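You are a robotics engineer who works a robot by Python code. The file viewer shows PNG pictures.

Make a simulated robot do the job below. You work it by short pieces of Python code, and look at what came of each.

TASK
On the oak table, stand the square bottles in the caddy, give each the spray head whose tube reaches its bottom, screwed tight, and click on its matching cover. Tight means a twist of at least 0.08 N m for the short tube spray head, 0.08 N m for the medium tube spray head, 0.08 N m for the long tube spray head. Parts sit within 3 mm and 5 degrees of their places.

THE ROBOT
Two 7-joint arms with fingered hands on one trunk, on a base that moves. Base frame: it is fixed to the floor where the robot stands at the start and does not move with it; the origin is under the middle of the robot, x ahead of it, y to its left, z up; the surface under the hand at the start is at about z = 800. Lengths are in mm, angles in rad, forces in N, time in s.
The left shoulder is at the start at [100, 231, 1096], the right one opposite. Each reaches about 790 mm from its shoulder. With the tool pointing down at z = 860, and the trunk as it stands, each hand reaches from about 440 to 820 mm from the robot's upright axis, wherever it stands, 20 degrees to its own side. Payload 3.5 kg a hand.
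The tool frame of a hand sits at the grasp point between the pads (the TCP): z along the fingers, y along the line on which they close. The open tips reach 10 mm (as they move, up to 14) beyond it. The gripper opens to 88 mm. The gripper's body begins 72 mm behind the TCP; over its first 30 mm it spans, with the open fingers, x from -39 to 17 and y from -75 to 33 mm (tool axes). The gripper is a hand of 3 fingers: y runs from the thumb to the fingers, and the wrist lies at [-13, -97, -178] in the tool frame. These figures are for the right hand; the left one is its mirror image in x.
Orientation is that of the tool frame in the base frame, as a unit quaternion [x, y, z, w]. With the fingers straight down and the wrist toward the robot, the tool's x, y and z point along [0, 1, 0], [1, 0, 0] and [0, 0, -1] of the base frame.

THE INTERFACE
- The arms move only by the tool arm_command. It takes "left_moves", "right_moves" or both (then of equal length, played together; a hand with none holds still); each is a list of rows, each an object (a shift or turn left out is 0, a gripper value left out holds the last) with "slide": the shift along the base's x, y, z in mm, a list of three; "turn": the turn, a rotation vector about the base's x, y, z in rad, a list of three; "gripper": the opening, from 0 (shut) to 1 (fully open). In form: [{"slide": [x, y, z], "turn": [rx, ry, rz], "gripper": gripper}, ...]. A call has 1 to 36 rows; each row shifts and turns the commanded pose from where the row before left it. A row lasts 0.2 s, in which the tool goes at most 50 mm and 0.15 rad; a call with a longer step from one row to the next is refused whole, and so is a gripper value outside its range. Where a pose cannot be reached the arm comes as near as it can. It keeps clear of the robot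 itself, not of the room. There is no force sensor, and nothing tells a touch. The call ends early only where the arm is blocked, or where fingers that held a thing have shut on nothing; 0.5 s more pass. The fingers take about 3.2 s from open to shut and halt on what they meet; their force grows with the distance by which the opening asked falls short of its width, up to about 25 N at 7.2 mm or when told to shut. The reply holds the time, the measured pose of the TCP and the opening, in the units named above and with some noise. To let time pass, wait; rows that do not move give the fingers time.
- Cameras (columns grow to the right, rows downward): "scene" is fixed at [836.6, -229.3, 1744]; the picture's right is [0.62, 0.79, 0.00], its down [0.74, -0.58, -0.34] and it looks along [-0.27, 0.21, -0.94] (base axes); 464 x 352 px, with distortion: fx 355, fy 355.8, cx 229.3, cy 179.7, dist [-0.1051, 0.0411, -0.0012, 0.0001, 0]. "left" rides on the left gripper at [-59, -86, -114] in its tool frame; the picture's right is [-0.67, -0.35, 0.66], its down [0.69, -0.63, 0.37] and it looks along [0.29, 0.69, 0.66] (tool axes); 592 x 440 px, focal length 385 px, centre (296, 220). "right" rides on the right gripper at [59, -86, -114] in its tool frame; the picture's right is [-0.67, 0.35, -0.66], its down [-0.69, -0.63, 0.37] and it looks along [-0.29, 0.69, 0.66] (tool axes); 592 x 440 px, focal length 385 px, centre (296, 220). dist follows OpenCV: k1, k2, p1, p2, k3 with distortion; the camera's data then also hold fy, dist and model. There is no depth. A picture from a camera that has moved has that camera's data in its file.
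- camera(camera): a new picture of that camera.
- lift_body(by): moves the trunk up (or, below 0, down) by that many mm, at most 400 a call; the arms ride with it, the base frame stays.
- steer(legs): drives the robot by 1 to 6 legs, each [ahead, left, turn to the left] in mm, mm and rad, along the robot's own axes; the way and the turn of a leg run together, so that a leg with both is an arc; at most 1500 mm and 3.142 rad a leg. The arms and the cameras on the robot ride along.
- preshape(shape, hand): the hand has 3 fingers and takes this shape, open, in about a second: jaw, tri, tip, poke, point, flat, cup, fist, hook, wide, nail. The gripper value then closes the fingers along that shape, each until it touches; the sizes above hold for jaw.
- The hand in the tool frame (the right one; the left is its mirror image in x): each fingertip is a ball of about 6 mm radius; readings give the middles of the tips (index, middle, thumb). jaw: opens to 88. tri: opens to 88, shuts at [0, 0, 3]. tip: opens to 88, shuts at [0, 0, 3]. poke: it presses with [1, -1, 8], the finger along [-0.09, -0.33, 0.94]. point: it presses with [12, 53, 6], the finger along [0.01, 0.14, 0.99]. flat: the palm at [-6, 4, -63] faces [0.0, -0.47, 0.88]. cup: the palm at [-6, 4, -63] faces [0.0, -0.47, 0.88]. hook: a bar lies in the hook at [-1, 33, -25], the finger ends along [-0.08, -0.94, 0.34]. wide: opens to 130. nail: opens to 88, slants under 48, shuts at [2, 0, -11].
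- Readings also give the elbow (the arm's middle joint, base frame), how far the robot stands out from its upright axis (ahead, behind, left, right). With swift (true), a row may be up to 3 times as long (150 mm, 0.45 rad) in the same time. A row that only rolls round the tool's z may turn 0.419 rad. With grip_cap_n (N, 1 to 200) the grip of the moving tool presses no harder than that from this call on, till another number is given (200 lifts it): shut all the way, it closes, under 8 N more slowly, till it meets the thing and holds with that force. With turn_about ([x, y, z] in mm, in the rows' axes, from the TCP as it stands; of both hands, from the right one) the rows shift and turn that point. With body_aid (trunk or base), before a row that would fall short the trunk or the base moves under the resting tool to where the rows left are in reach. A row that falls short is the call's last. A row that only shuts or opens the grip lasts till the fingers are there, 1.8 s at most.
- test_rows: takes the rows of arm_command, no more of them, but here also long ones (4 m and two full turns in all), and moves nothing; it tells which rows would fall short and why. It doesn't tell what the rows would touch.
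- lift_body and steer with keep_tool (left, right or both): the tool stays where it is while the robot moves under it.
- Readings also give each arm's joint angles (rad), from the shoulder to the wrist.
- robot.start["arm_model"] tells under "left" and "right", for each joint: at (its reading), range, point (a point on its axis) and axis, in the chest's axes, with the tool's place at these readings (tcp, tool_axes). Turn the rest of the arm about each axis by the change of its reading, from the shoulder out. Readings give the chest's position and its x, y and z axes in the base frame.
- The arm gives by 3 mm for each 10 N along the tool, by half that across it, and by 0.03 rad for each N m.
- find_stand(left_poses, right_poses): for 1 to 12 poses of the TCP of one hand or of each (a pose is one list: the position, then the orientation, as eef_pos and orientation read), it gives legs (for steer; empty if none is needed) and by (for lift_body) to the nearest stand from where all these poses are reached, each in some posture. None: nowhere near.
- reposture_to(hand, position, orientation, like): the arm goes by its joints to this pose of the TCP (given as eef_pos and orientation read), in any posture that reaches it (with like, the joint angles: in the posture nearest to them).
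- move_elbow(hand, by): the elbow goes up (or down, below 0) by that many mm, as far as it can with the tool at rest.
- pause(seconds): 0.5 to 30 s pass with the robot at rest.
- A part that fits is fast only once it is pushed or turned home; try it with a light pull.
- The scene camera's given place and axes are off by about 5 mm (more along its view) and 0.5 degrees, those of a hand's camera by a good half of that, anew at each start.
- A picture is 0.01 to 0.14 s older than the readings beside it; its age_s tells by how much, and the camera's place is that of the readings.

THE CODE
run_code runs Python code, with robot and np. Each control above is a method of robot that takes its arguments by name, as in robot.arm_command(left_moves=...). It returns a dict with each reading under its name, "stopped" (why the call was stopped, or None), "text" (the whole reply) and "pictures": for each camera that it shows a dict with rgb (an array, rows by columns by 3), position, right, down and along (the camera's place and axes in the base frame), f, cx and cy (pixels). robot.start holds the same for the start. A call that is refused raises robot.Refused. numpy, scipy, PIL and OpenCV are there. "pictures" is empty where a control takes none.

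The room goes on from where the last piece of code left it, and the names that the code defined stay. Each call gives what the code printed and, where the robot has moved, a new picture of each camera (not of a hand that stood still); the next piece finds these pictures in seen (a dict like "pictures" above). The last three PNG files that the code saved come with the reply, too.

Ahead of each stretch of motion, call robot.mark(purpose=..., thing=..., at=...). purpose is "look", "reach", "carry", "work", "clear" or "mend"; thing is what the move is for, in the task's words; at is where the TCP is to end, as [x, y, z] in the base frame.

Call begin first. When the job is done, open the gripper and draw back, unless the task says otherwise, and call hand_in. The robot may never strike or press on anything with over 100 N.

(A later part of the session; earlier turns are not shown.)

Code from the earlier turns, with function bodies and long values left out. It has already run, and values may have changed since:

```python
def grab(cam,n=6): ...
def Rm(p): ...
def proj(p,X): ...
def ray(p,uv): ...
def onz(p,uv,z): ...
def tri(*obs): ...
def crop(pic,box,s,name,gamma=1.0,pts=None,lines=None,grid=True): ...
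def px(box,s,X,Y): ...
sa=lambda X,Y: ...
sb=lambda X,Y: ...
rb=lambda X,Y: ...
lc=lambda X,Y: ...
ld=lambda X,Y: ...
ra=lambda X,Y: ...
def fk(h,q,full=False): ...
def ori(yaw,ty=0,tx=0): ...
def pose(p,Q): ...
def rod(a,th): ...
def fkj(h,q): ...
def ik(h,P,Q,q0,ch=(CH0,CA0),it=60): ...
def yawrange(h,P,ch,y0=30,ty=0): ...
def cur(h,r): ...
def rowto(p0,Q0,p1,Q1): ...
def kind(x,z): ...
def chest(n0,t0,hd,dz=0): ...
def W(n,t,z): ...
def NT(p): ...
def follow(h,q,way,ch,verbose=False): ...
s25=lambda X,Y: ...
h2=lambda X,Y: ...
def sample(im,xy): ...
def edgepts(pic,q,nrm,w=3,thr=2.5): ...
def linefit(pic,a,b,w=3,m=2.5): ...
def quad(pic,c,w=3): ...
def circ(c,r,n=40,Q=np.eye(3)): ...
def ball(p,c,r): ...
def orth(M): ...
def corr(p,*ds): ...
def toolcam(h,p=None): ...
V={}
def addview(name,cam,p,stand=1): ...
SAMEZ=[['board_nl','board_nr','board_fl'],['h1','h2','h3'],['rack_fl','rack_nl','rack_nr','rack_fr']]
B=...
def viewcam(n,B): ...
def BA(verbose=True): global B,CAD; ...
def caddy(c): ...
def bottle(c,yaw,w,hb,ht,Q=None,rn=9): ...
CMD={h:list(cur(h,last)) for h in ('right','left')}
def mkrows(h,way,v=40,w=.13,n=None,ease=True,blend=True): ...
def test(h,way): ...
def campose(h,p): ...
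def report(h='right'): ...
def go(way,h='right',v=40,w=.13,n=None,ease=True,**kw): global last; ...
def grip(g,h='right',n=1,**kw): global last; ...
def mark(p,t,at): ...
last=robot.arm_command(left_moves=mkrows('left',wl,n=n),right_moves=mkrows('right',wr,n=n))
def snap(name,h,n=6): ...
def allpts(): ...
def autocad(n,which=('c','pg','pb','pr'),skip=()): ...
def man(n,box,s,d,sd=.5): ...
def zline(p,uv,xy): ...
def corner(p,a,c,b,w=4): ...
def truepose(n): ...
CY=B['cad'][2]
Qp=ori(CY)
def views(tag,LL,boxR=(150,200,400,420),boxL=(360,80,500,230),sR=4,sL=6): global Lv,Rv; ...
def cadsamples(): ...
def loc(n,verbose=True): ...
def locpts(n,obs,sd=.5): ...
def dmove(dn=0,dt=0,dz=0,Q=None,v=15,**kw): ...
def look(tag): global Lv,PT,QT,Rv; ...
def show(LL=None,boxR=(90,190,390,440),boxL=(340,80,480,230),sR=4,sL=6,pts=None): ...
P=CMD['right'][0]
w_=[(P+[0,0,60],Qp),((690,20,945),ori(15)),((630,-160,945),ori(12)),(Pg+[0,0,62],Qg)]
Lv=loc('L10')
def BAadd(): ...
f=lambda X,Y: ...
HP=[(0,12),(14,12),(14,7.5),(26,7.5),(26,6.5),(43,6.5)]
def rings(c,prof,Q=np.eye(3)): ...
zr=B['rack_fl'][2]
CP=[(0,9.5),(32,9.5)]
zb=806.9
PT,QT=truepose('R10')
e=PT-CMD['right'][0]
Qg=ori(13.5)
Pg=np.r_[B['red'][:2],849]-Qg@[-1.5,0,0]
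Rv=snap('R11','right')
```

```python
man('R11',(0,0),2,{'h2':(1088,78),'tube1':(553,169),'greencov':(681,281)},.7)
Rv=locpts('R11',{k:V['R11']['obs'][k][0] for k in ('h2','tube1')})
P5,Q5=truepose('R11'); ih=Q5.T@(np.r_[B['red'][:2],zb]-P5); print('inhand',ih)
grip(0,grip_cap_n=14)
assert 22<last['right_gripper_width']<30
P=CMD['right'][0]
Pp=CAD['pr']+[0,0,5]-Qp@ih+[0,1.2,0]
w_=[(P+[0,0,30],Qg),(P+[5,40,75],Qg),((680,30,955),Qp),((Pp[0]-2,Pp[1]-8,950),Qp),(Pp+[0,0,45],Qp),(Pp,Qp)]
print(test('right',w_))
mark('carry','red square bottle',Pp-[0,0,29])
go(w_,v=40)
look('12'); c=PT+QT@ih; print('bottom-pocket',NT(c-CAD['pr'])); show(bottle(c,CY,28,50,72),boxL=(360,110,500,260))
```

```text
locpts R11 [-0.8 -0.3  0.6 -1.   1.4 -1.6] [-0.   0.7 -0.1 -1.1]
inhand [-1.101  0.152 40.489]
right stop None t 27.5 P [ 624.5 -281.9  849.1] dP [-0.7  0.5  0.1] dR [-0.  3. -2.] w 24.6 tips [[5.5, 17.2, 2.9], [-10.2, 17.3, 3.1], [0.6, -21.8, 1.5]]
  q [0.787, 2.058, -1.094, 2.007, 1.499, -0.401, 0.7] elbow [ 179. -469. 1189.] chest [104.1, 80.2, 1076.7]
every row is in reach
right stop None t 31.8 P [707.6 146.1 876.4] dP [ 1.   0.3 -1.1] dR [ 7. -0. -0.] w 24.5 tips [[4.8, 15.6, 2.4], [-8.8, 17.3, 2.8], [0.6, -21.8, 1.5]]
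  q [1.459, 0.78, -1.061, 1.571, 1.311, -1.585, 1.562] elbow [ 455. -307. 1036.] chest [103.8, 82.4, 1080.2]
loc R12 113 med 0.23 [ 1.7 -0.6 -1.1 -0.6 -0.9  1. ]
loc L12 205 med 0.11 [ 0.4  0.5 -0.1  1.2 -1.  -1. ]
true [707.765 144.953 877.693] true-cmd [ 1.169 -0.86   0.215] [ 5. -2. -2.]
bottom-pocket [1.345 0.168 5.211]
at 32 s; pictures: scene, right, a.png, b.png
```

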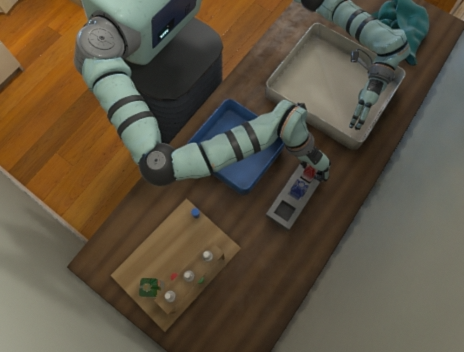

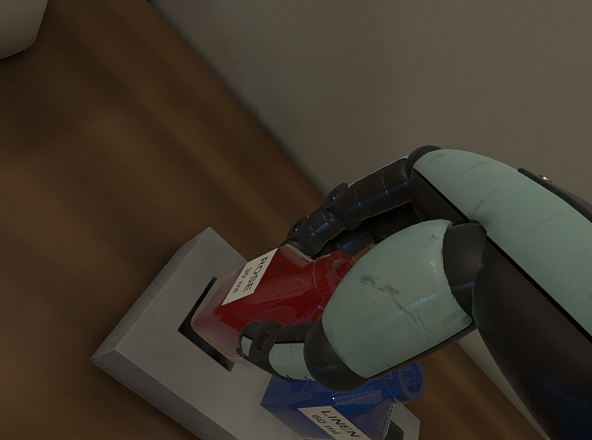

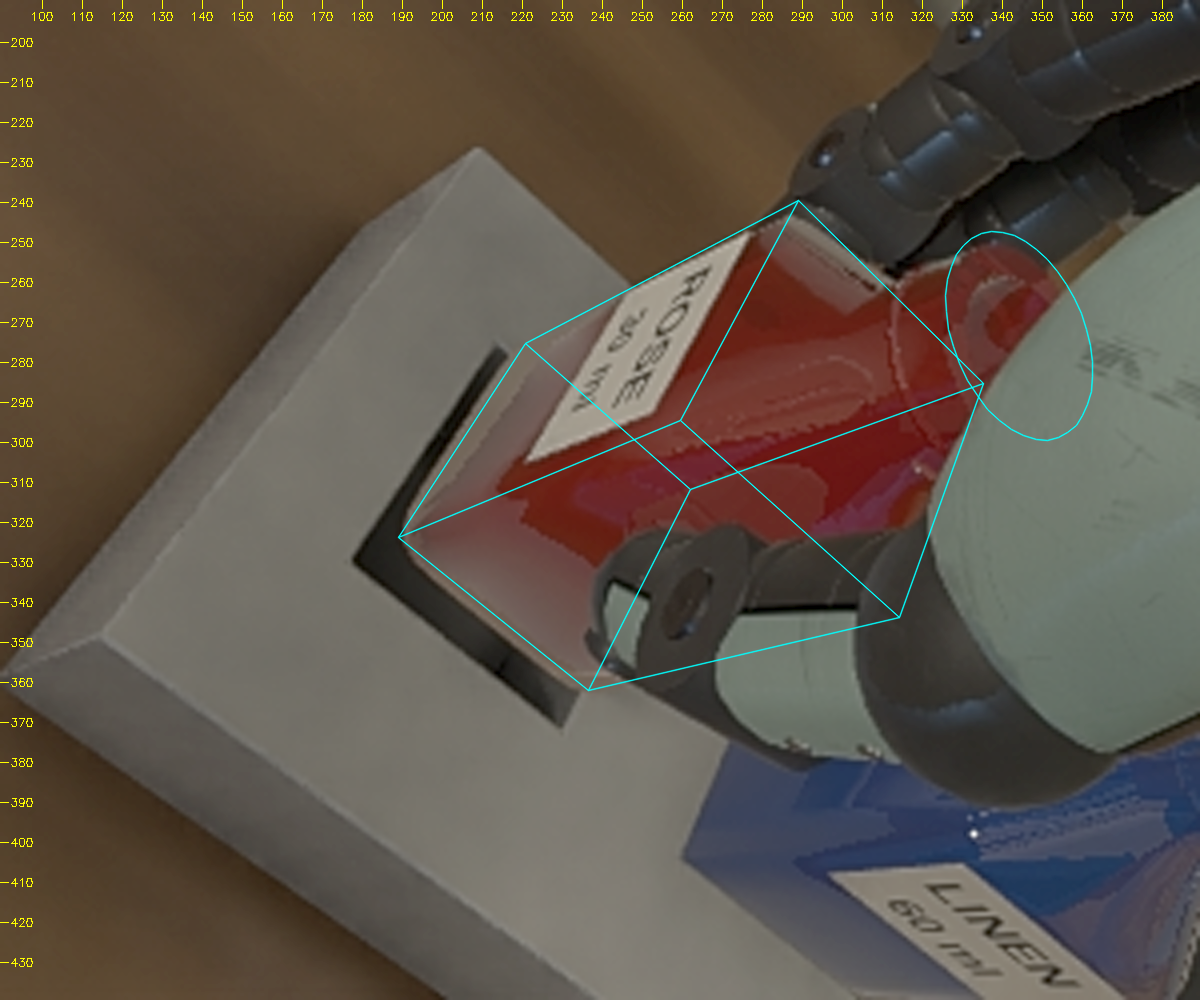

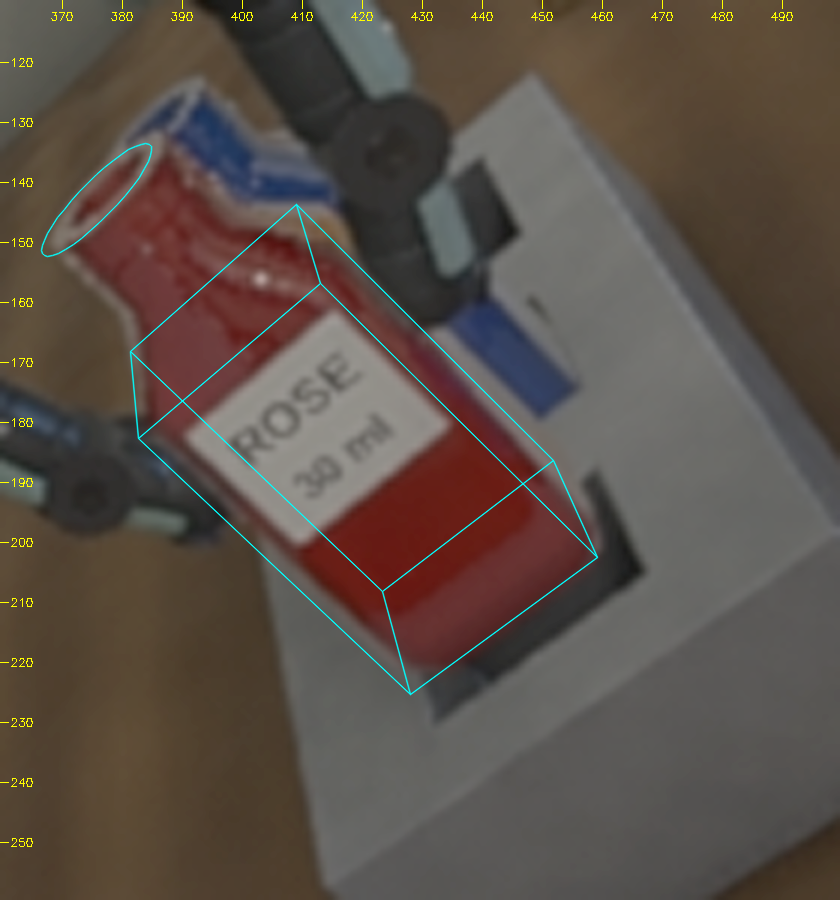

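```python
P=CMD['right'][0]+W(-.7,-.4,0)
go([(P+[0,0,-4],Qp),(P+W(0,-.4,-29.3),Qp)],v=10)
look('13'); c=PT+QT@ih; print('bottom-pocket',NT(c-CAD['pr'])); show(bottle([*CAD['pr'][:2],808],CY,28,50,72),boxL=(360,110,500,260))
```

```text
right stop None t 33.3 P [707.2 146.1 848.1] dP [ 1.1  1.3 -0.1] dR [ 6. -2. -0.] w 24.5 tips [[5.0, 16.8, 2.4], [-8.8, 17.3, 2.8], [0.9, -19.8, 2.1]]
  q [1.412, 0.764, -1.075, 1.566, 1.243, -1.538, 1.56] elbow [ 451. -304. 1022.] chest [104.2, 82.6, 1080.2]
loc R13 74 med 0.22 [ 0.9 -1.3 -0.4 -1.5 -0.2  0.5]
loc L13 162 med 0.15 [ 0.1  0.7  0.1  0.7 -1.6 -1.1]
true [707.11  144.245 850.046] true-cmd [ 0.963 -0.605  1.867] [ 4. -4. -3.]
bottom-pocket [  0.584  -0.374 -22.435]
at 33 s; pictures: scene, right, a.png, b.png
```

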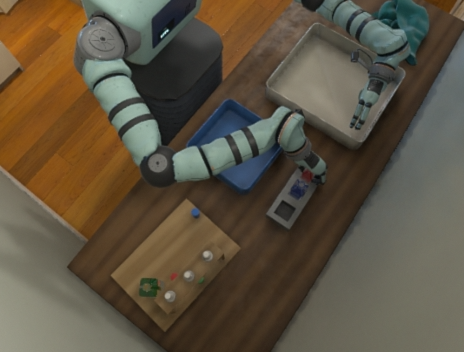

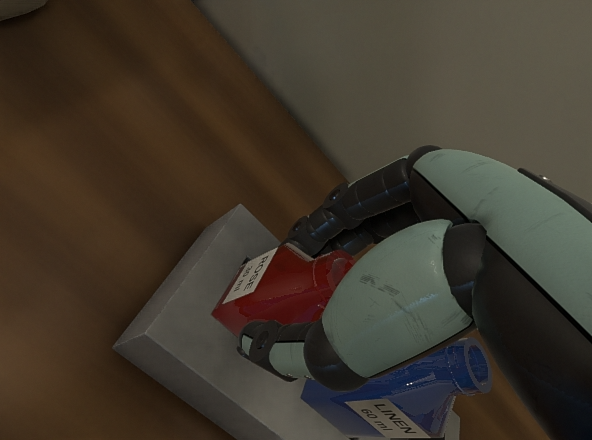

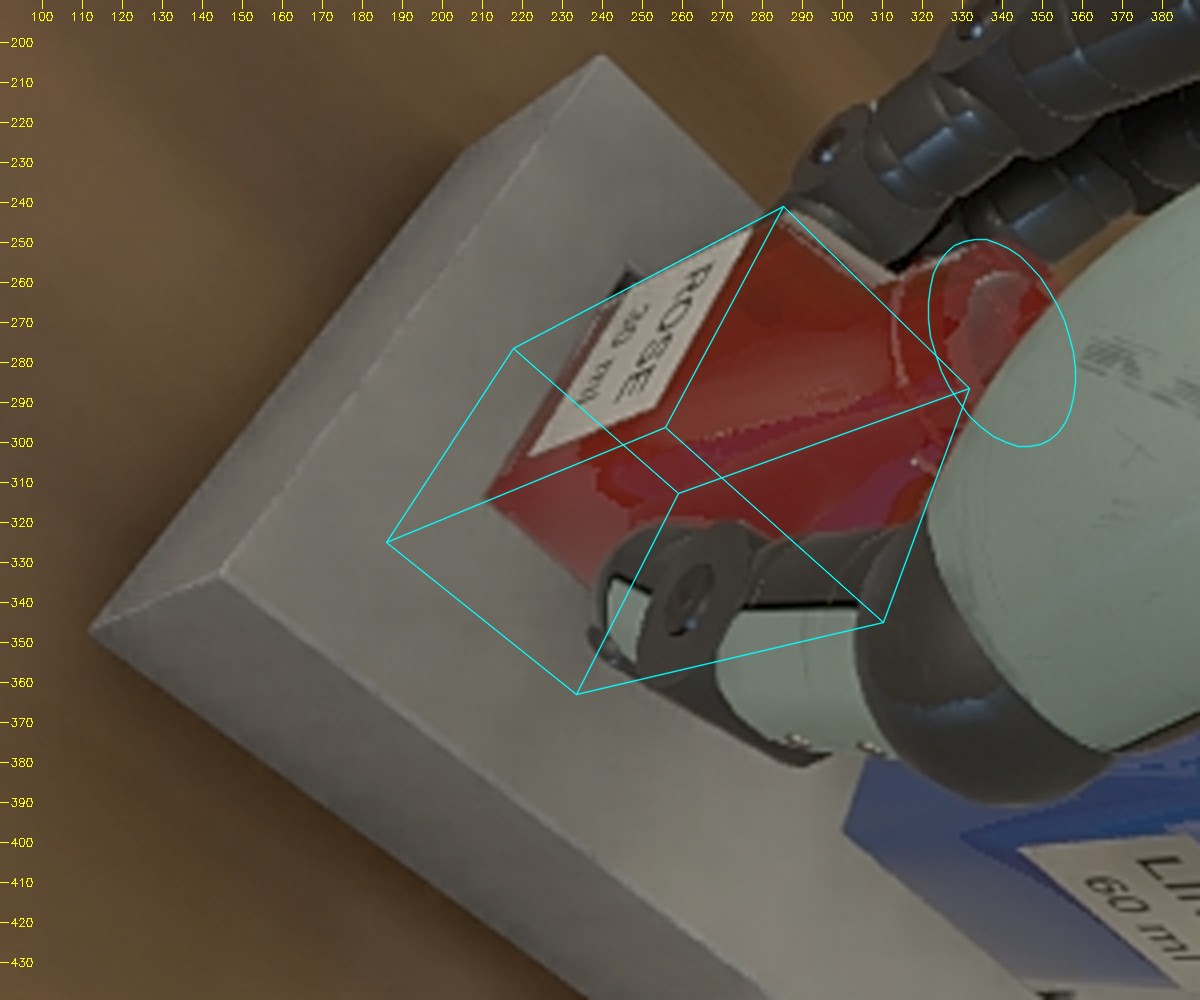

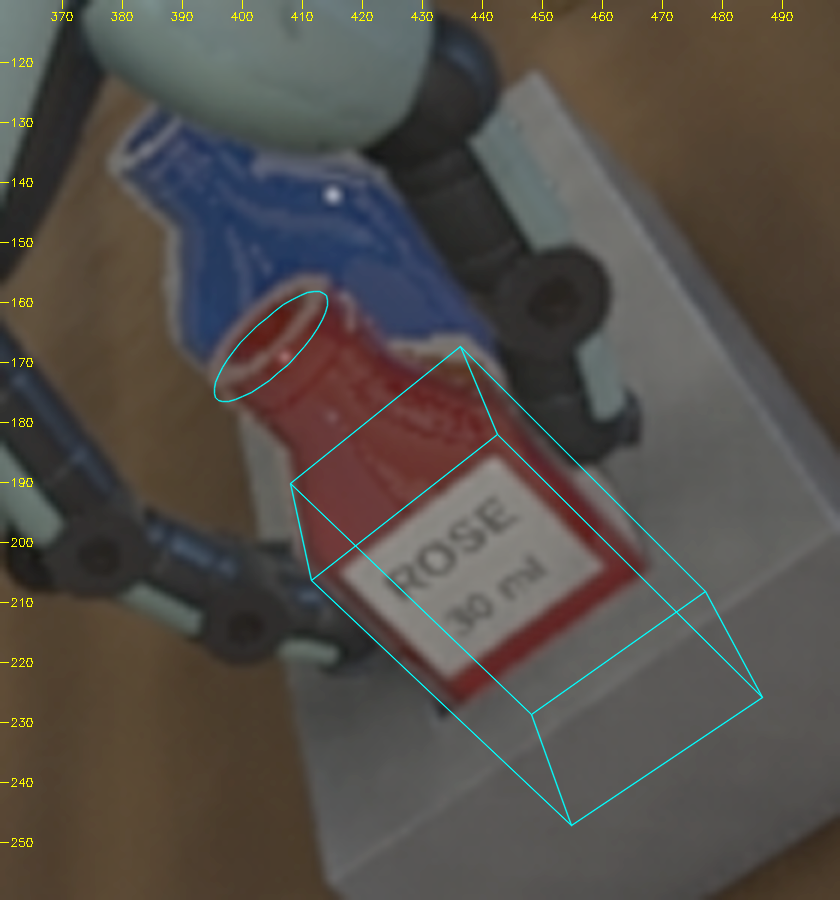

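```python
P=CMD['right'][0]
Qg=ori(-39); Pg=np.r_[B['green'][:2],880]-Qg@[0,0,0]
w_=[(P+[0,0,70],Qp,.66),((685,70,950),ori(12),.66),((635,-170,965),ori(-15),.66),((655,-300,960),Qg,.66),(Pg+[0,0,62],Qg,.66)]
t=test('right',w_+[(Pg,Qg)]); print(t)
assert 'every' in t
mark('clear','red square bottle',P+[0,0,70])
grip(.55)
mark('reach','green square bottle',Pg)
go(w_,v=42)
Rv=snap('R14','right'); print(campose('right',V['R14']['p'])[0]-CMD['right'][0])
crop(Rv,(60,200,360,440),4,'a.png',.7,lines=bottle([*B['green'][:2],zb],51,40,82,104),pts=allpts())
crop(Rv,(0,0,592,440),2,'b.png',.7,pts=allpts())
snap('L14','left'); Lv=loc('L14'); crop(Lv,(360,110,500,260),6,'c.png',.7,lines=bottle([*CAD['pr'][:2],808],CY,28,50,72))
```

```text
every row is in reach
right stop None t 34.7 P [707.  143.5 848.3] dP [ 0.9 -1.3  0.1] dR [ 7. -0. -0.] w 48.0 tips [[5.4, 29.8, 3.0], [-9.1, 29.9, 3.1], [0.1, -30.4, 2.1]]
  q [1.412, 0.763, -1.075, 1.566, 1.244, -1.539, 1.56] elbow [ 451. -304. 1022.] chest [103.7, 82.4, 1080.2]
right stop None t 38.9 P [ 687.3 -349.3  942.1] dP [-1.9  0.7  0.1] dR [ 1. -2. -1.] w 56.6 tips [[5.6, 34.6, 3.1], [-8.8, 35.3, 3.0], [-0.3, -35.3, 2.1]]
  q [1.084, 1.913, -0.99, 1.766, 1.613, -1.368, 1.721] elbow [ 208. -473. 1169.] chest [103.1, 79.3, 1078.8]
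[-3.323  0.826  0.399]
loc L14 213 med 0.08 [ 0.  -0.9 -0.4 -0.8  0.6  0.9]
at 39 s; pictures: scene, right, a.png, b.png, c.png
```

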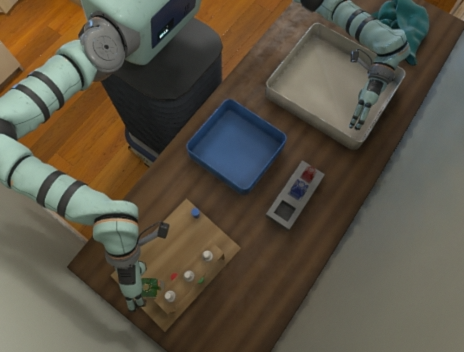

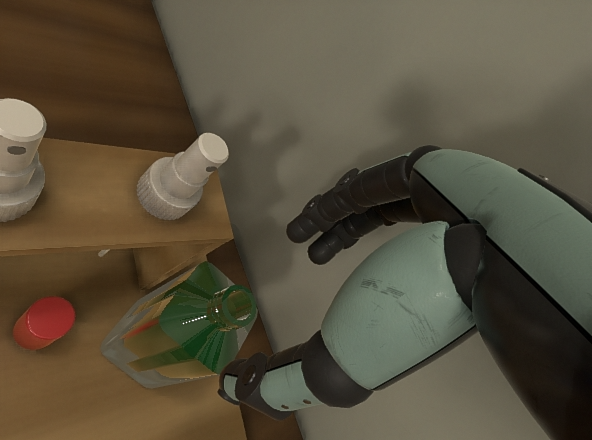

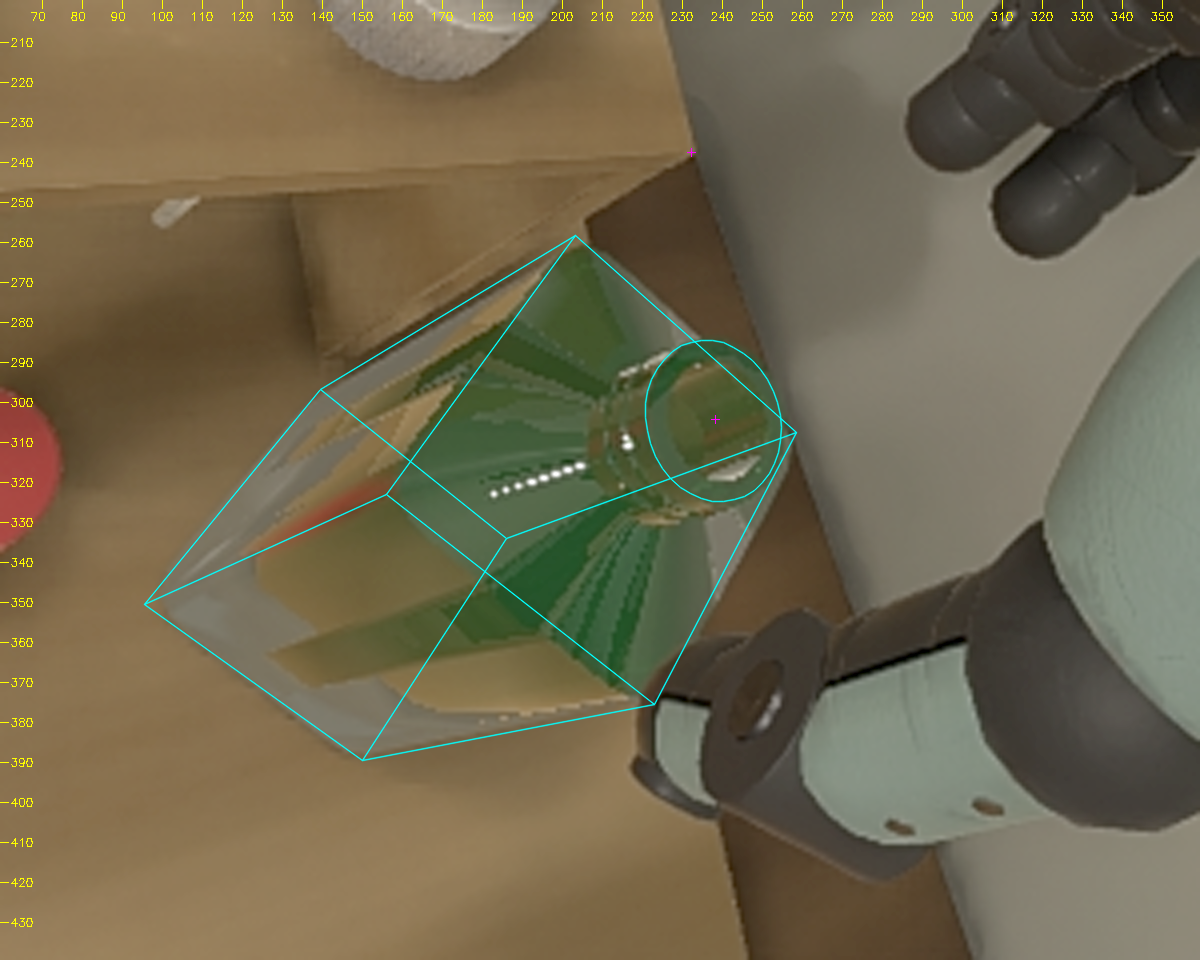

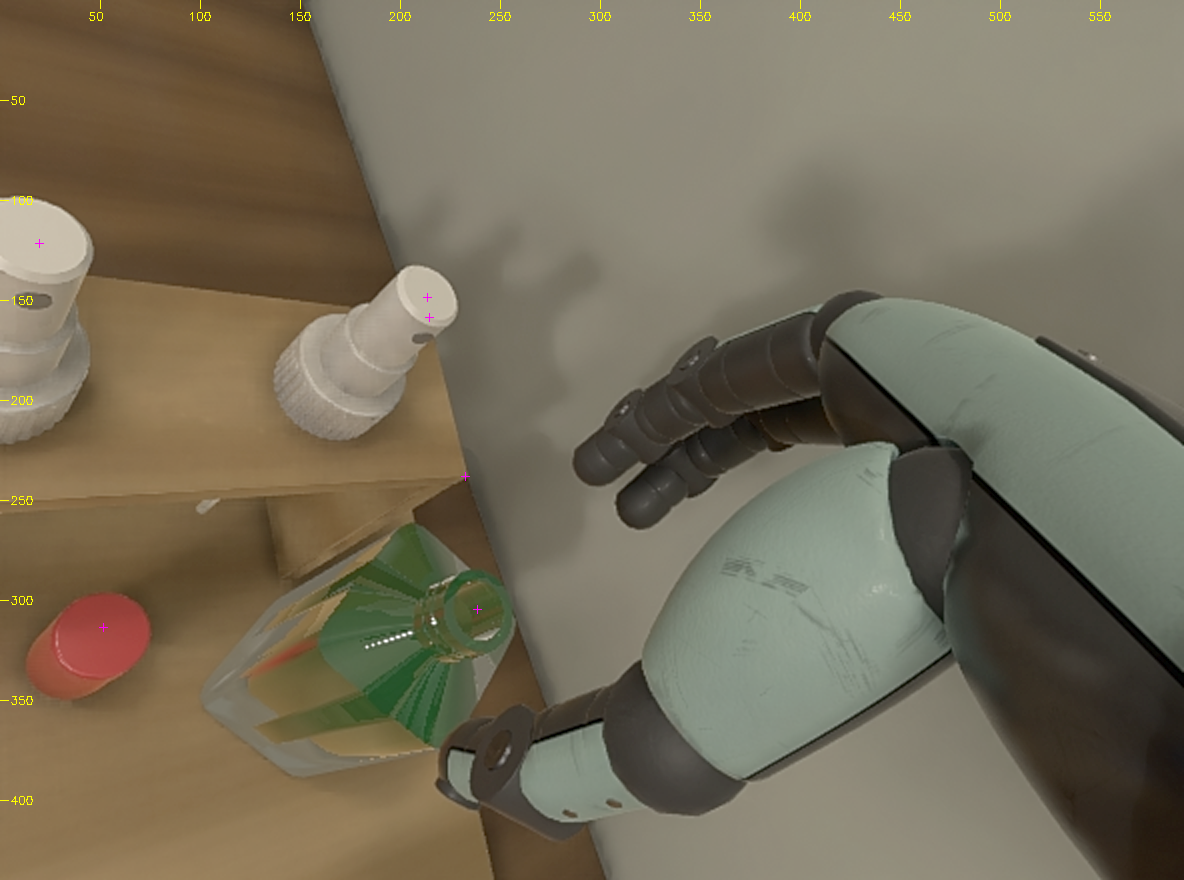

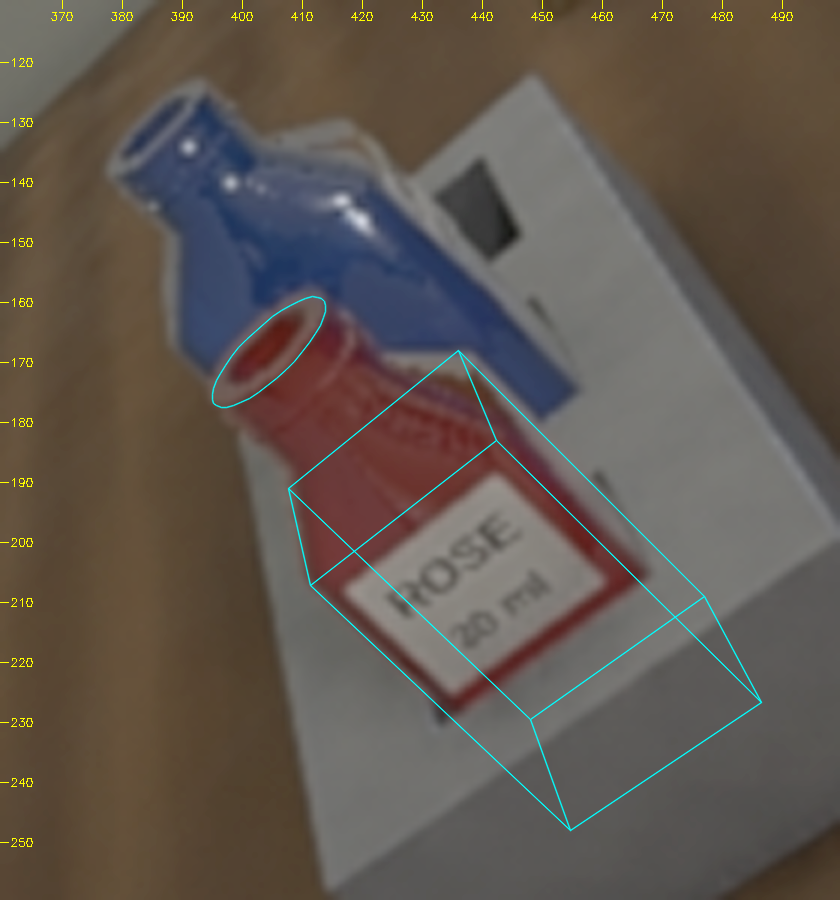

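```python
man('R14',(0,0),2,{'h2':(36,238),'h3':(427,296),'redcov':(101,636)},.8)
man('R14',(60,200),4,{'rack_nr':(694,152),'green':(714,421)},.6)
import io,contextlib
with contextlib.redirect_stdout(io.StringIO()) as o: BAadd()
print('\n'.join(l for l in o.getvalue().split('\n') if l.split(' ')[0] in('R14','R11','right','cad','h1','h2','h3','green','redcov','greencov','bluecov','rack_nr')))
Rv=viewcam('R14',B); f=lambda X,Y:px((60,200),4,X,Y)
for a,b in [((190,632),(340,742)),((180,570),(305,410))]:
    l=linefit(Rv,f(*a),f(*b),2.5); d=onz(Rv,l[0],808)-onz(Rv,l[1],808); print(np.degrees(np.arctan2(d[1],d[0]))%90)
PT,QT=truepose('R14'); e=PT-CMD['right'][0]; print(e)
Qg=ori(-39); Pg=np.r_[B['green'][:2],882]-Qg@[2,-.5,0]
go([(Pg-e+[0,0,42],Qg),(Pg-e,Qg)],v=20)
Rv=snap('R15','right'); print(campose('right',V['R15']['p'])[0]-CMD['right'][0])
crop(Rv,(0,0,592,440),2,'a.png',.7,lines=bottle([*B['green'][:2],zb],51,40,82,104),pts=allpts())
```

```text
R11 rms 0.24 [-0.8 -0.2  0.2 -0.3  0.9 -0.2] {}
R14 rms 0.15 [-0.1  0.   0.4 -0.3 -0.1 -0.1] {}
right [-1.2 -0.7  2.8 -1.7 -6.8 -0.8] +- [0.5 0.5 0.6 1.5 1.5 1.4]
cad [724.2  86.2  16.6 832.1  72.1 183.9 -56.    4.9  59.9  43.   36.9  31.1] +- [0.5 0.4 0.1 0.6 0.2 0.3 0.1 0.1 0.1 0.1 0.1 0.1]
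bluecov [ 599.1 -153.8  840.1] +- [0.5 0.5 0.8]
h1 [ 720.2 -200.4  949.9] +- [0.7 0.5 0.7]
h2 [ 729.8 -259.7  949.9] +- [0.6 0.4 0.7]
h3 [ 739.1 -318.5  949.9] +- [0.7 0.6 0.7]
green [ 689.3 -349.8  910.9] +- [0.7 0.7 1.1]
rack_nr [ 722.7 -353.   907.5] +- [0.7 0.6 0.6]
greencov [ 740.5 -247.   840.1] +- [0.9 0.5 0.8]
redcov [ 699.6 -291.8  840.1] +- [0.6 0.5 0.8]
49.7125259775464
49.73866240128177
[-3.142  0.617  0.081]
right stop None t 40.3 P [ 691.9 -352.4  882.6] dP [ 0.4 -0.1  0.7] dR [ 1. -2. -1.] w 56.6 tips [[5.6, 34.6, 3.1], [-8.8, 35.3, 3.0], [-0.3, -35.3, 2.1]]
  q [0.99, 1.845, -1.04, 1.747, 1.459, -1.234, 1.772] elbow [ 221. -480. 1147.] chest [103.2, 79.2, 1078.8]
[-0.25  -0.28   0.908]
at 40 s; pictures: scene, right, a.png
```

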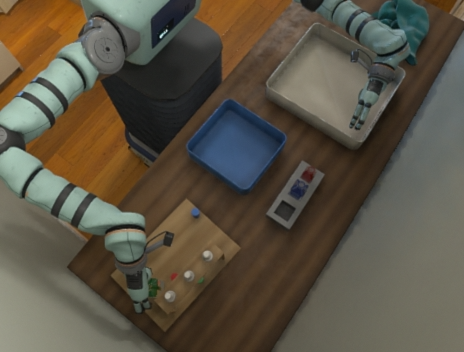

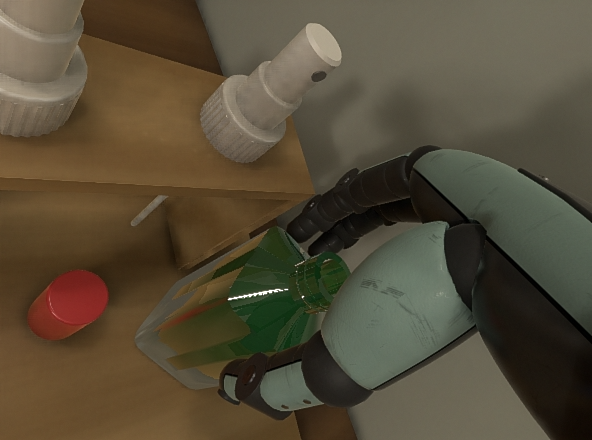

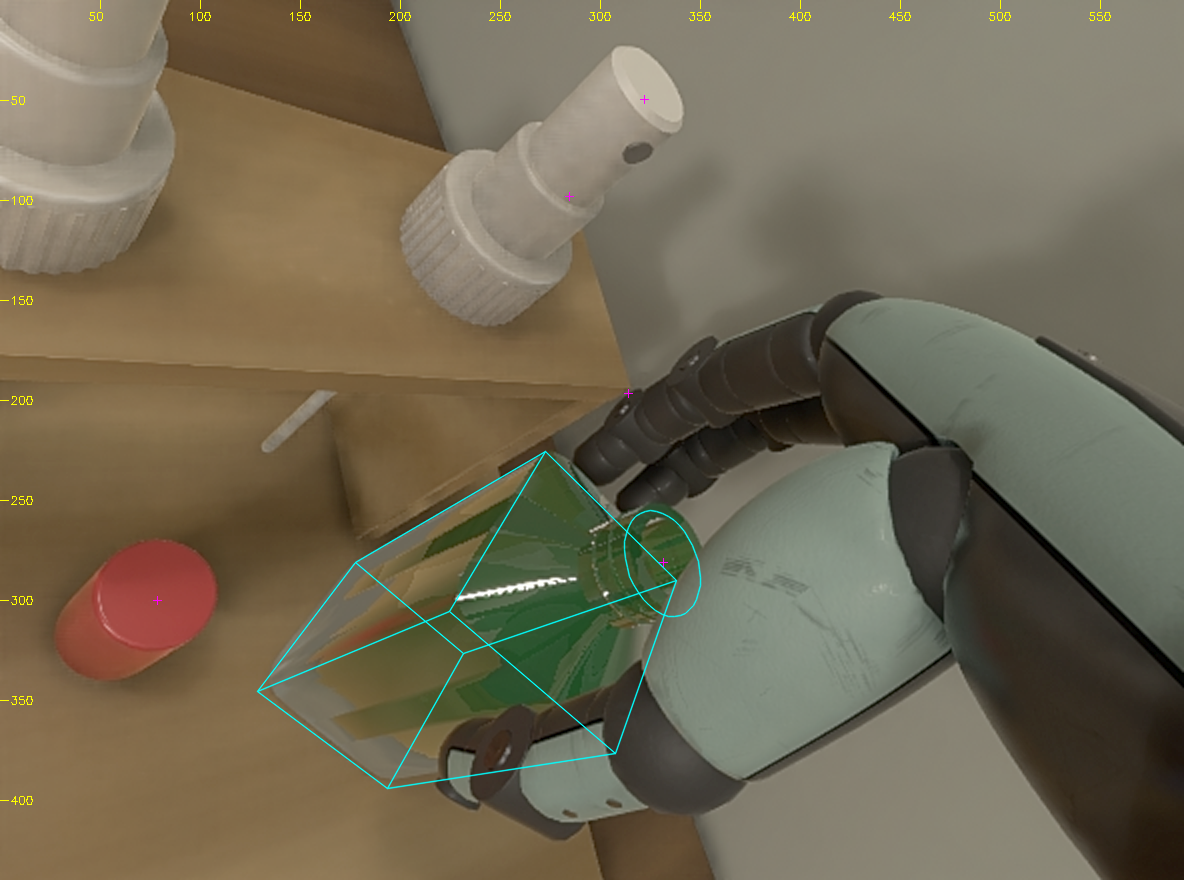

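```python
Rv=locpts('R15',{'h3':h2(648,87),'rack_nr':h2(631,388),'redcov':h2(156,594)})
P5,Q5=truepose('R15'); ih=Q5.T@(np.r_[B['green'][:2],zb]-P5); print('inhand',ih)
grip(0,grip_cap_n=16)
Rv=snap('R16','right'); Rv=locpts('R16',{'h3':h2(648,87),'rack_nr':h2(631,388),'redcov':h2(156,594)})
crop(Rv,(100,170,400,430),4,'a.png',.7,lines=bottle([*B['green'][:2],zb],51,40,82,104),pts=allpts())
```

```text
locpts R15 [-0.4  1.   0.9  0.3  0.2  0.7] [-0.   0.2 -0.2 -0.4  0.1  0.3]
inhand [ 1.543 -3.101 74.687]
right stop None t 42.0 P [ 691.9 -352.4  882.9] dP [ 0.4 -0.1  1. ] dR [ 1. -2. -1.] w 34.6 tips [[5.0, 23.7, 4.0], [-8.4, 24.3, 3.1], [0.2, -25.3, 3.2]]
  q [0.99, 1.845, -1.04, 1.747, 1.459, -1.234, 1.772] elbow [ 221. -480. 1147.] chest [103.2, 79.2, 1078.8]
locpts R16 [-0.5  1.2  1.   0.4  0.2  0.8] [-0.   0.2 -0.2 -0.4  0.2  0.3]
at 42 s; pictures: scene, right, a.png
```

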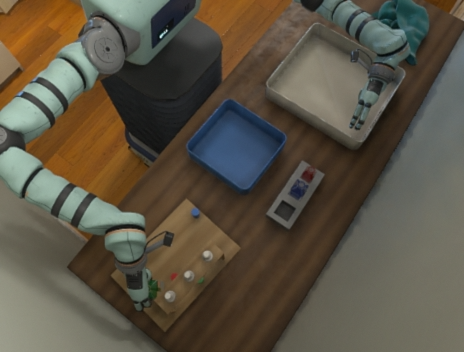

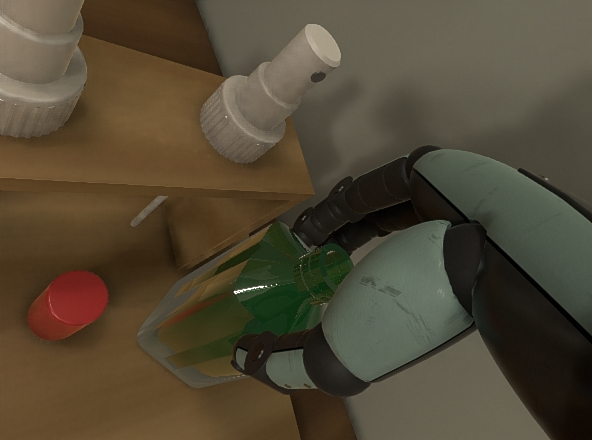

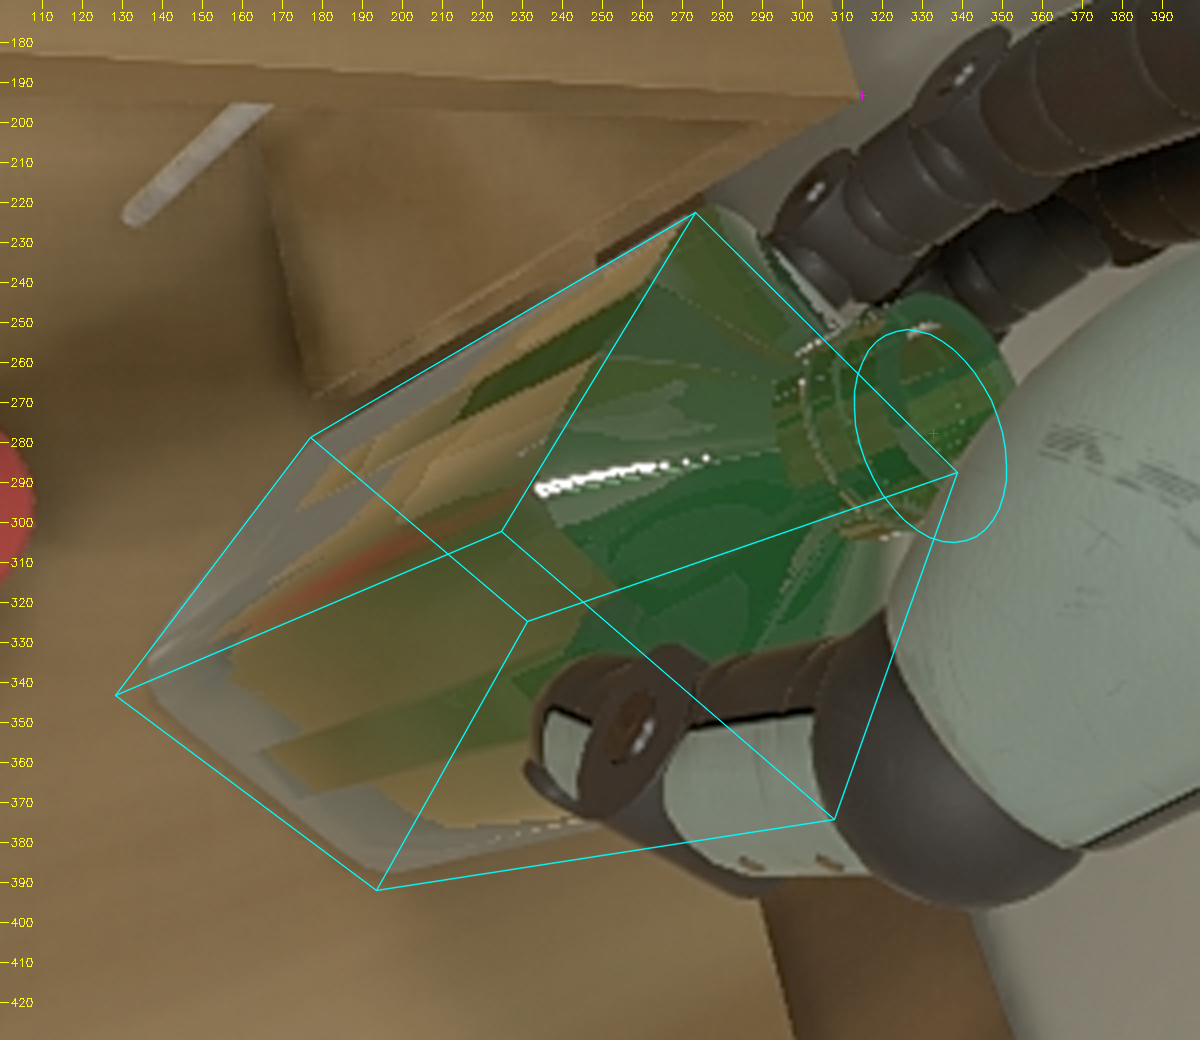

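```python
P=CMD['right'][0]; ih=np.array([1.5,-3,74.3]); Qp=ori(CY,0,-1.6)
Pp=CAD['pg']+[0,0,5]-Qp@ih
w_=[(P+[-6,0,15],Qg),(P+[-45,15,55],Qg),((640,-170,960),ori(-5)),((665,-90,962),ori(8)),(Pp+[0,0,40],Qp),(Pp,Qp)]
t=test('right',w_); print(t); assert 'every' in t
mark('carry','green square bottle',Pp-[0,0,29])
go(w_,v=36)
look('17'); c=PT+QT@ih; print('bottom-pocket',NT(c-CAD['pg'])); show(bottle(c,CY,40,82,104),boxL=(330,60,480,210))
```

```text
every row is in reach
right stop None t 46.3 P [740.5  30.9 911.6] dP [-1.  -0.4  0.2] dR [ 1. -2. -0.] w 33.8 tips [[5.0, 23.7, 4.0], [-8.4, 24.3, 3.1], [-1.1, -25.1, 1.6]]
  q [1.405, 1.103, -0.998, 1.681, 1.41, -1.44, 1.34] elbow [ 402. -388. 1064.] chest [104.1, 81.1, 1078.7]
loc R17 135 med 0.2 [ 1.1 -0.  -0.7 -0.7 -0.6 -0.3]
loc L17 203 med 0.1 [ 1.1 -0.3 -0.1  0.6 -1.5 -0.4]
true [739.531  30.482 912.58 ] true-cmd [-1.986 -0.814  1.154] [ 1. -3. -3.]
bottom-pocket [-1.923 -0.223  6.152]
at 46 s; pictures: scene, right, a.png, b.png
```

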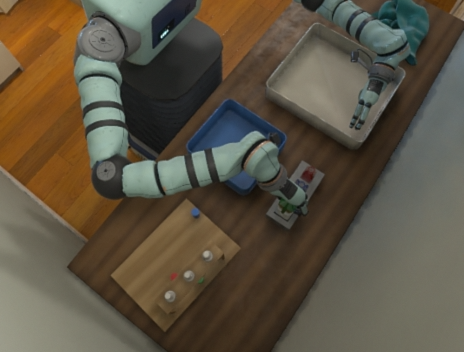

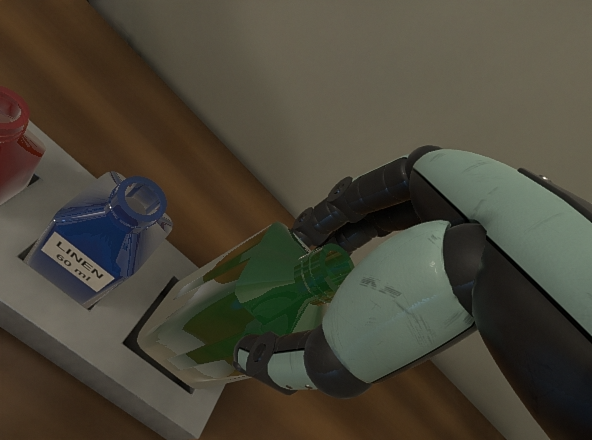

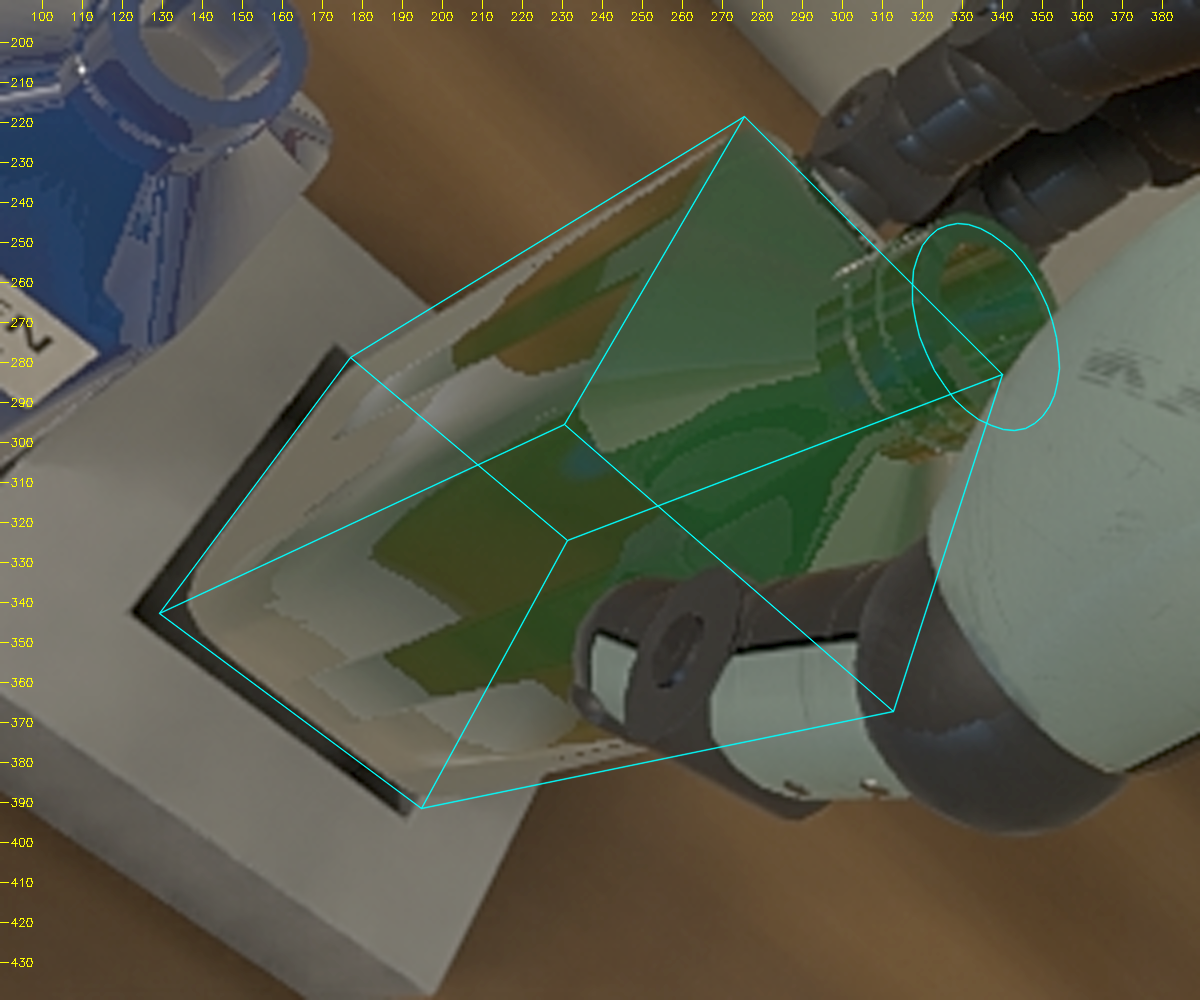

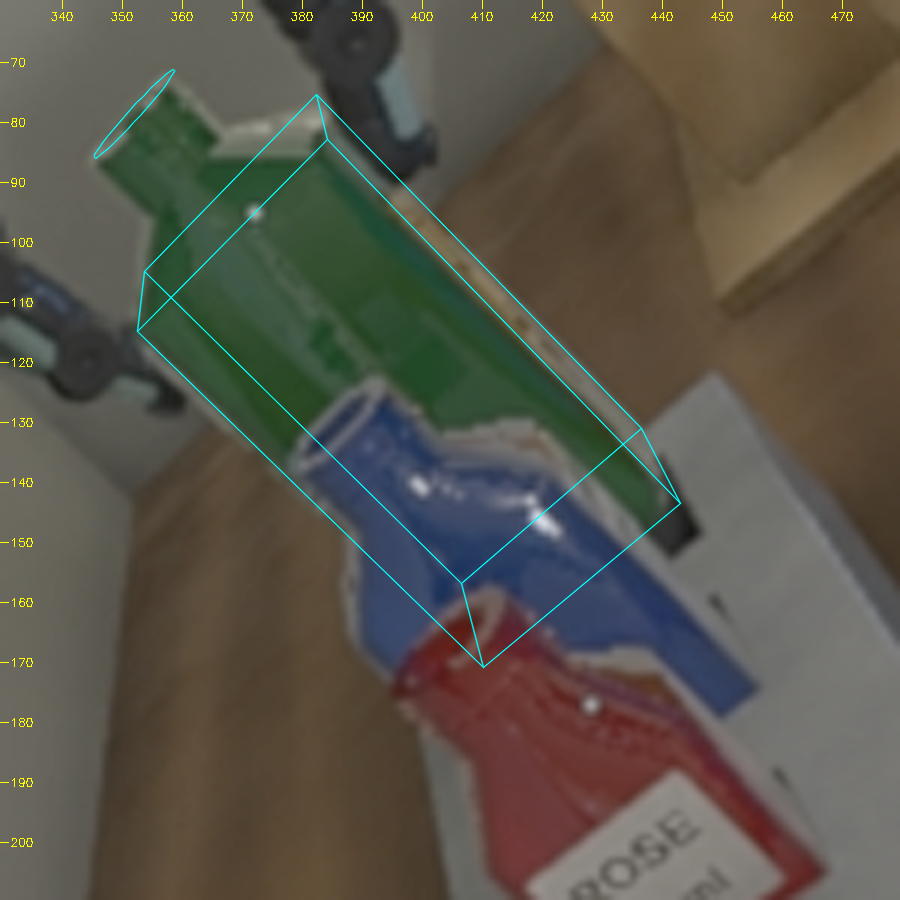

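```python
ih=ih+[-.3,.5,0]
dmove(1.0,.3,-6,v=10)
look('18'); c=PT+QT@ih; e=NT(c-CAD['pg']); print('bottom-pocket',e)
if abs(e[0])<1.1 and abs(e[1])<1.1:
    dmove(-e[0]*.4,-e[1]*.4,-(e[2]+24.3),v=10)
    look('19'); c=PT+QT@ih; e=NT(c-CAD['pg']); print('bottom-pocket',e)
show(bottle([*CAD['pg'][:2],808],CY,40,82,104),boxL=(340,70,490,220))
```

```text
right stop None t 47.0 P [740.5  31.6 904.7] dP [-1.9 -0.3 -0.7] dR [ 3.  1. -2.] w 33.8 tips [[5.0, 23.7, 4.0], [-8.4, 24.3, 3.1], [-1.1, -25.1, 1.6]]
  q [1.393, 1.098, -1.002, 1.677, 1.395, -1.428, 1.34] elbow [ 405. -385. 1063.] chest [104.2, 81.2, 1078.6]
loc R18 122 med 0.17 [ 0.7 -0.5 -1.  -0.8 -0.4 -0.8]
loc L18 200 med 0.12 [ 1.1 -0.4 -0.1  0.6 -1.3 -0.2]
true [740.169  30.645 905.978] true-cmd [-2.225 -1.218  0.552] [ 2. -1. -3.]
bottom-pocket [-0.813 -0.398 -0.433]
right stop None t 48.1 P [741.1  32.8 881.9] dP [-1.6  0.7  0.3] dR [ 3.  1. -2.] w 33.7 tips [[6.1, 24.3, 4.3], [-8.4, 24.3, 3.1], [-1.1, -25.1, 1.6]]
  q [1.353, 1.08, -1.011, 1.67, 1.335, -1.388, 1.34] elbow [ 404. -385. 1055.] chest [104.1, 81.1, 1078.7]
loc R19 113 med 0.18 [ 0.5 -0.4 -0.3 -0.8 -0.3 -0.9]
loc L19 187 med 0.11 [ 1.  -0.3 -0.2  0.2 -1.5 -0.4]
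true [740.283  31.137 883.091] true-cmd [-2.379 -0.969  1.533] [ 1. -2. -3.]
bottom-pocket [ -0.549  -0.045 -23.321]
at 48 s; pictures: scene, right, a.png, b.png
```

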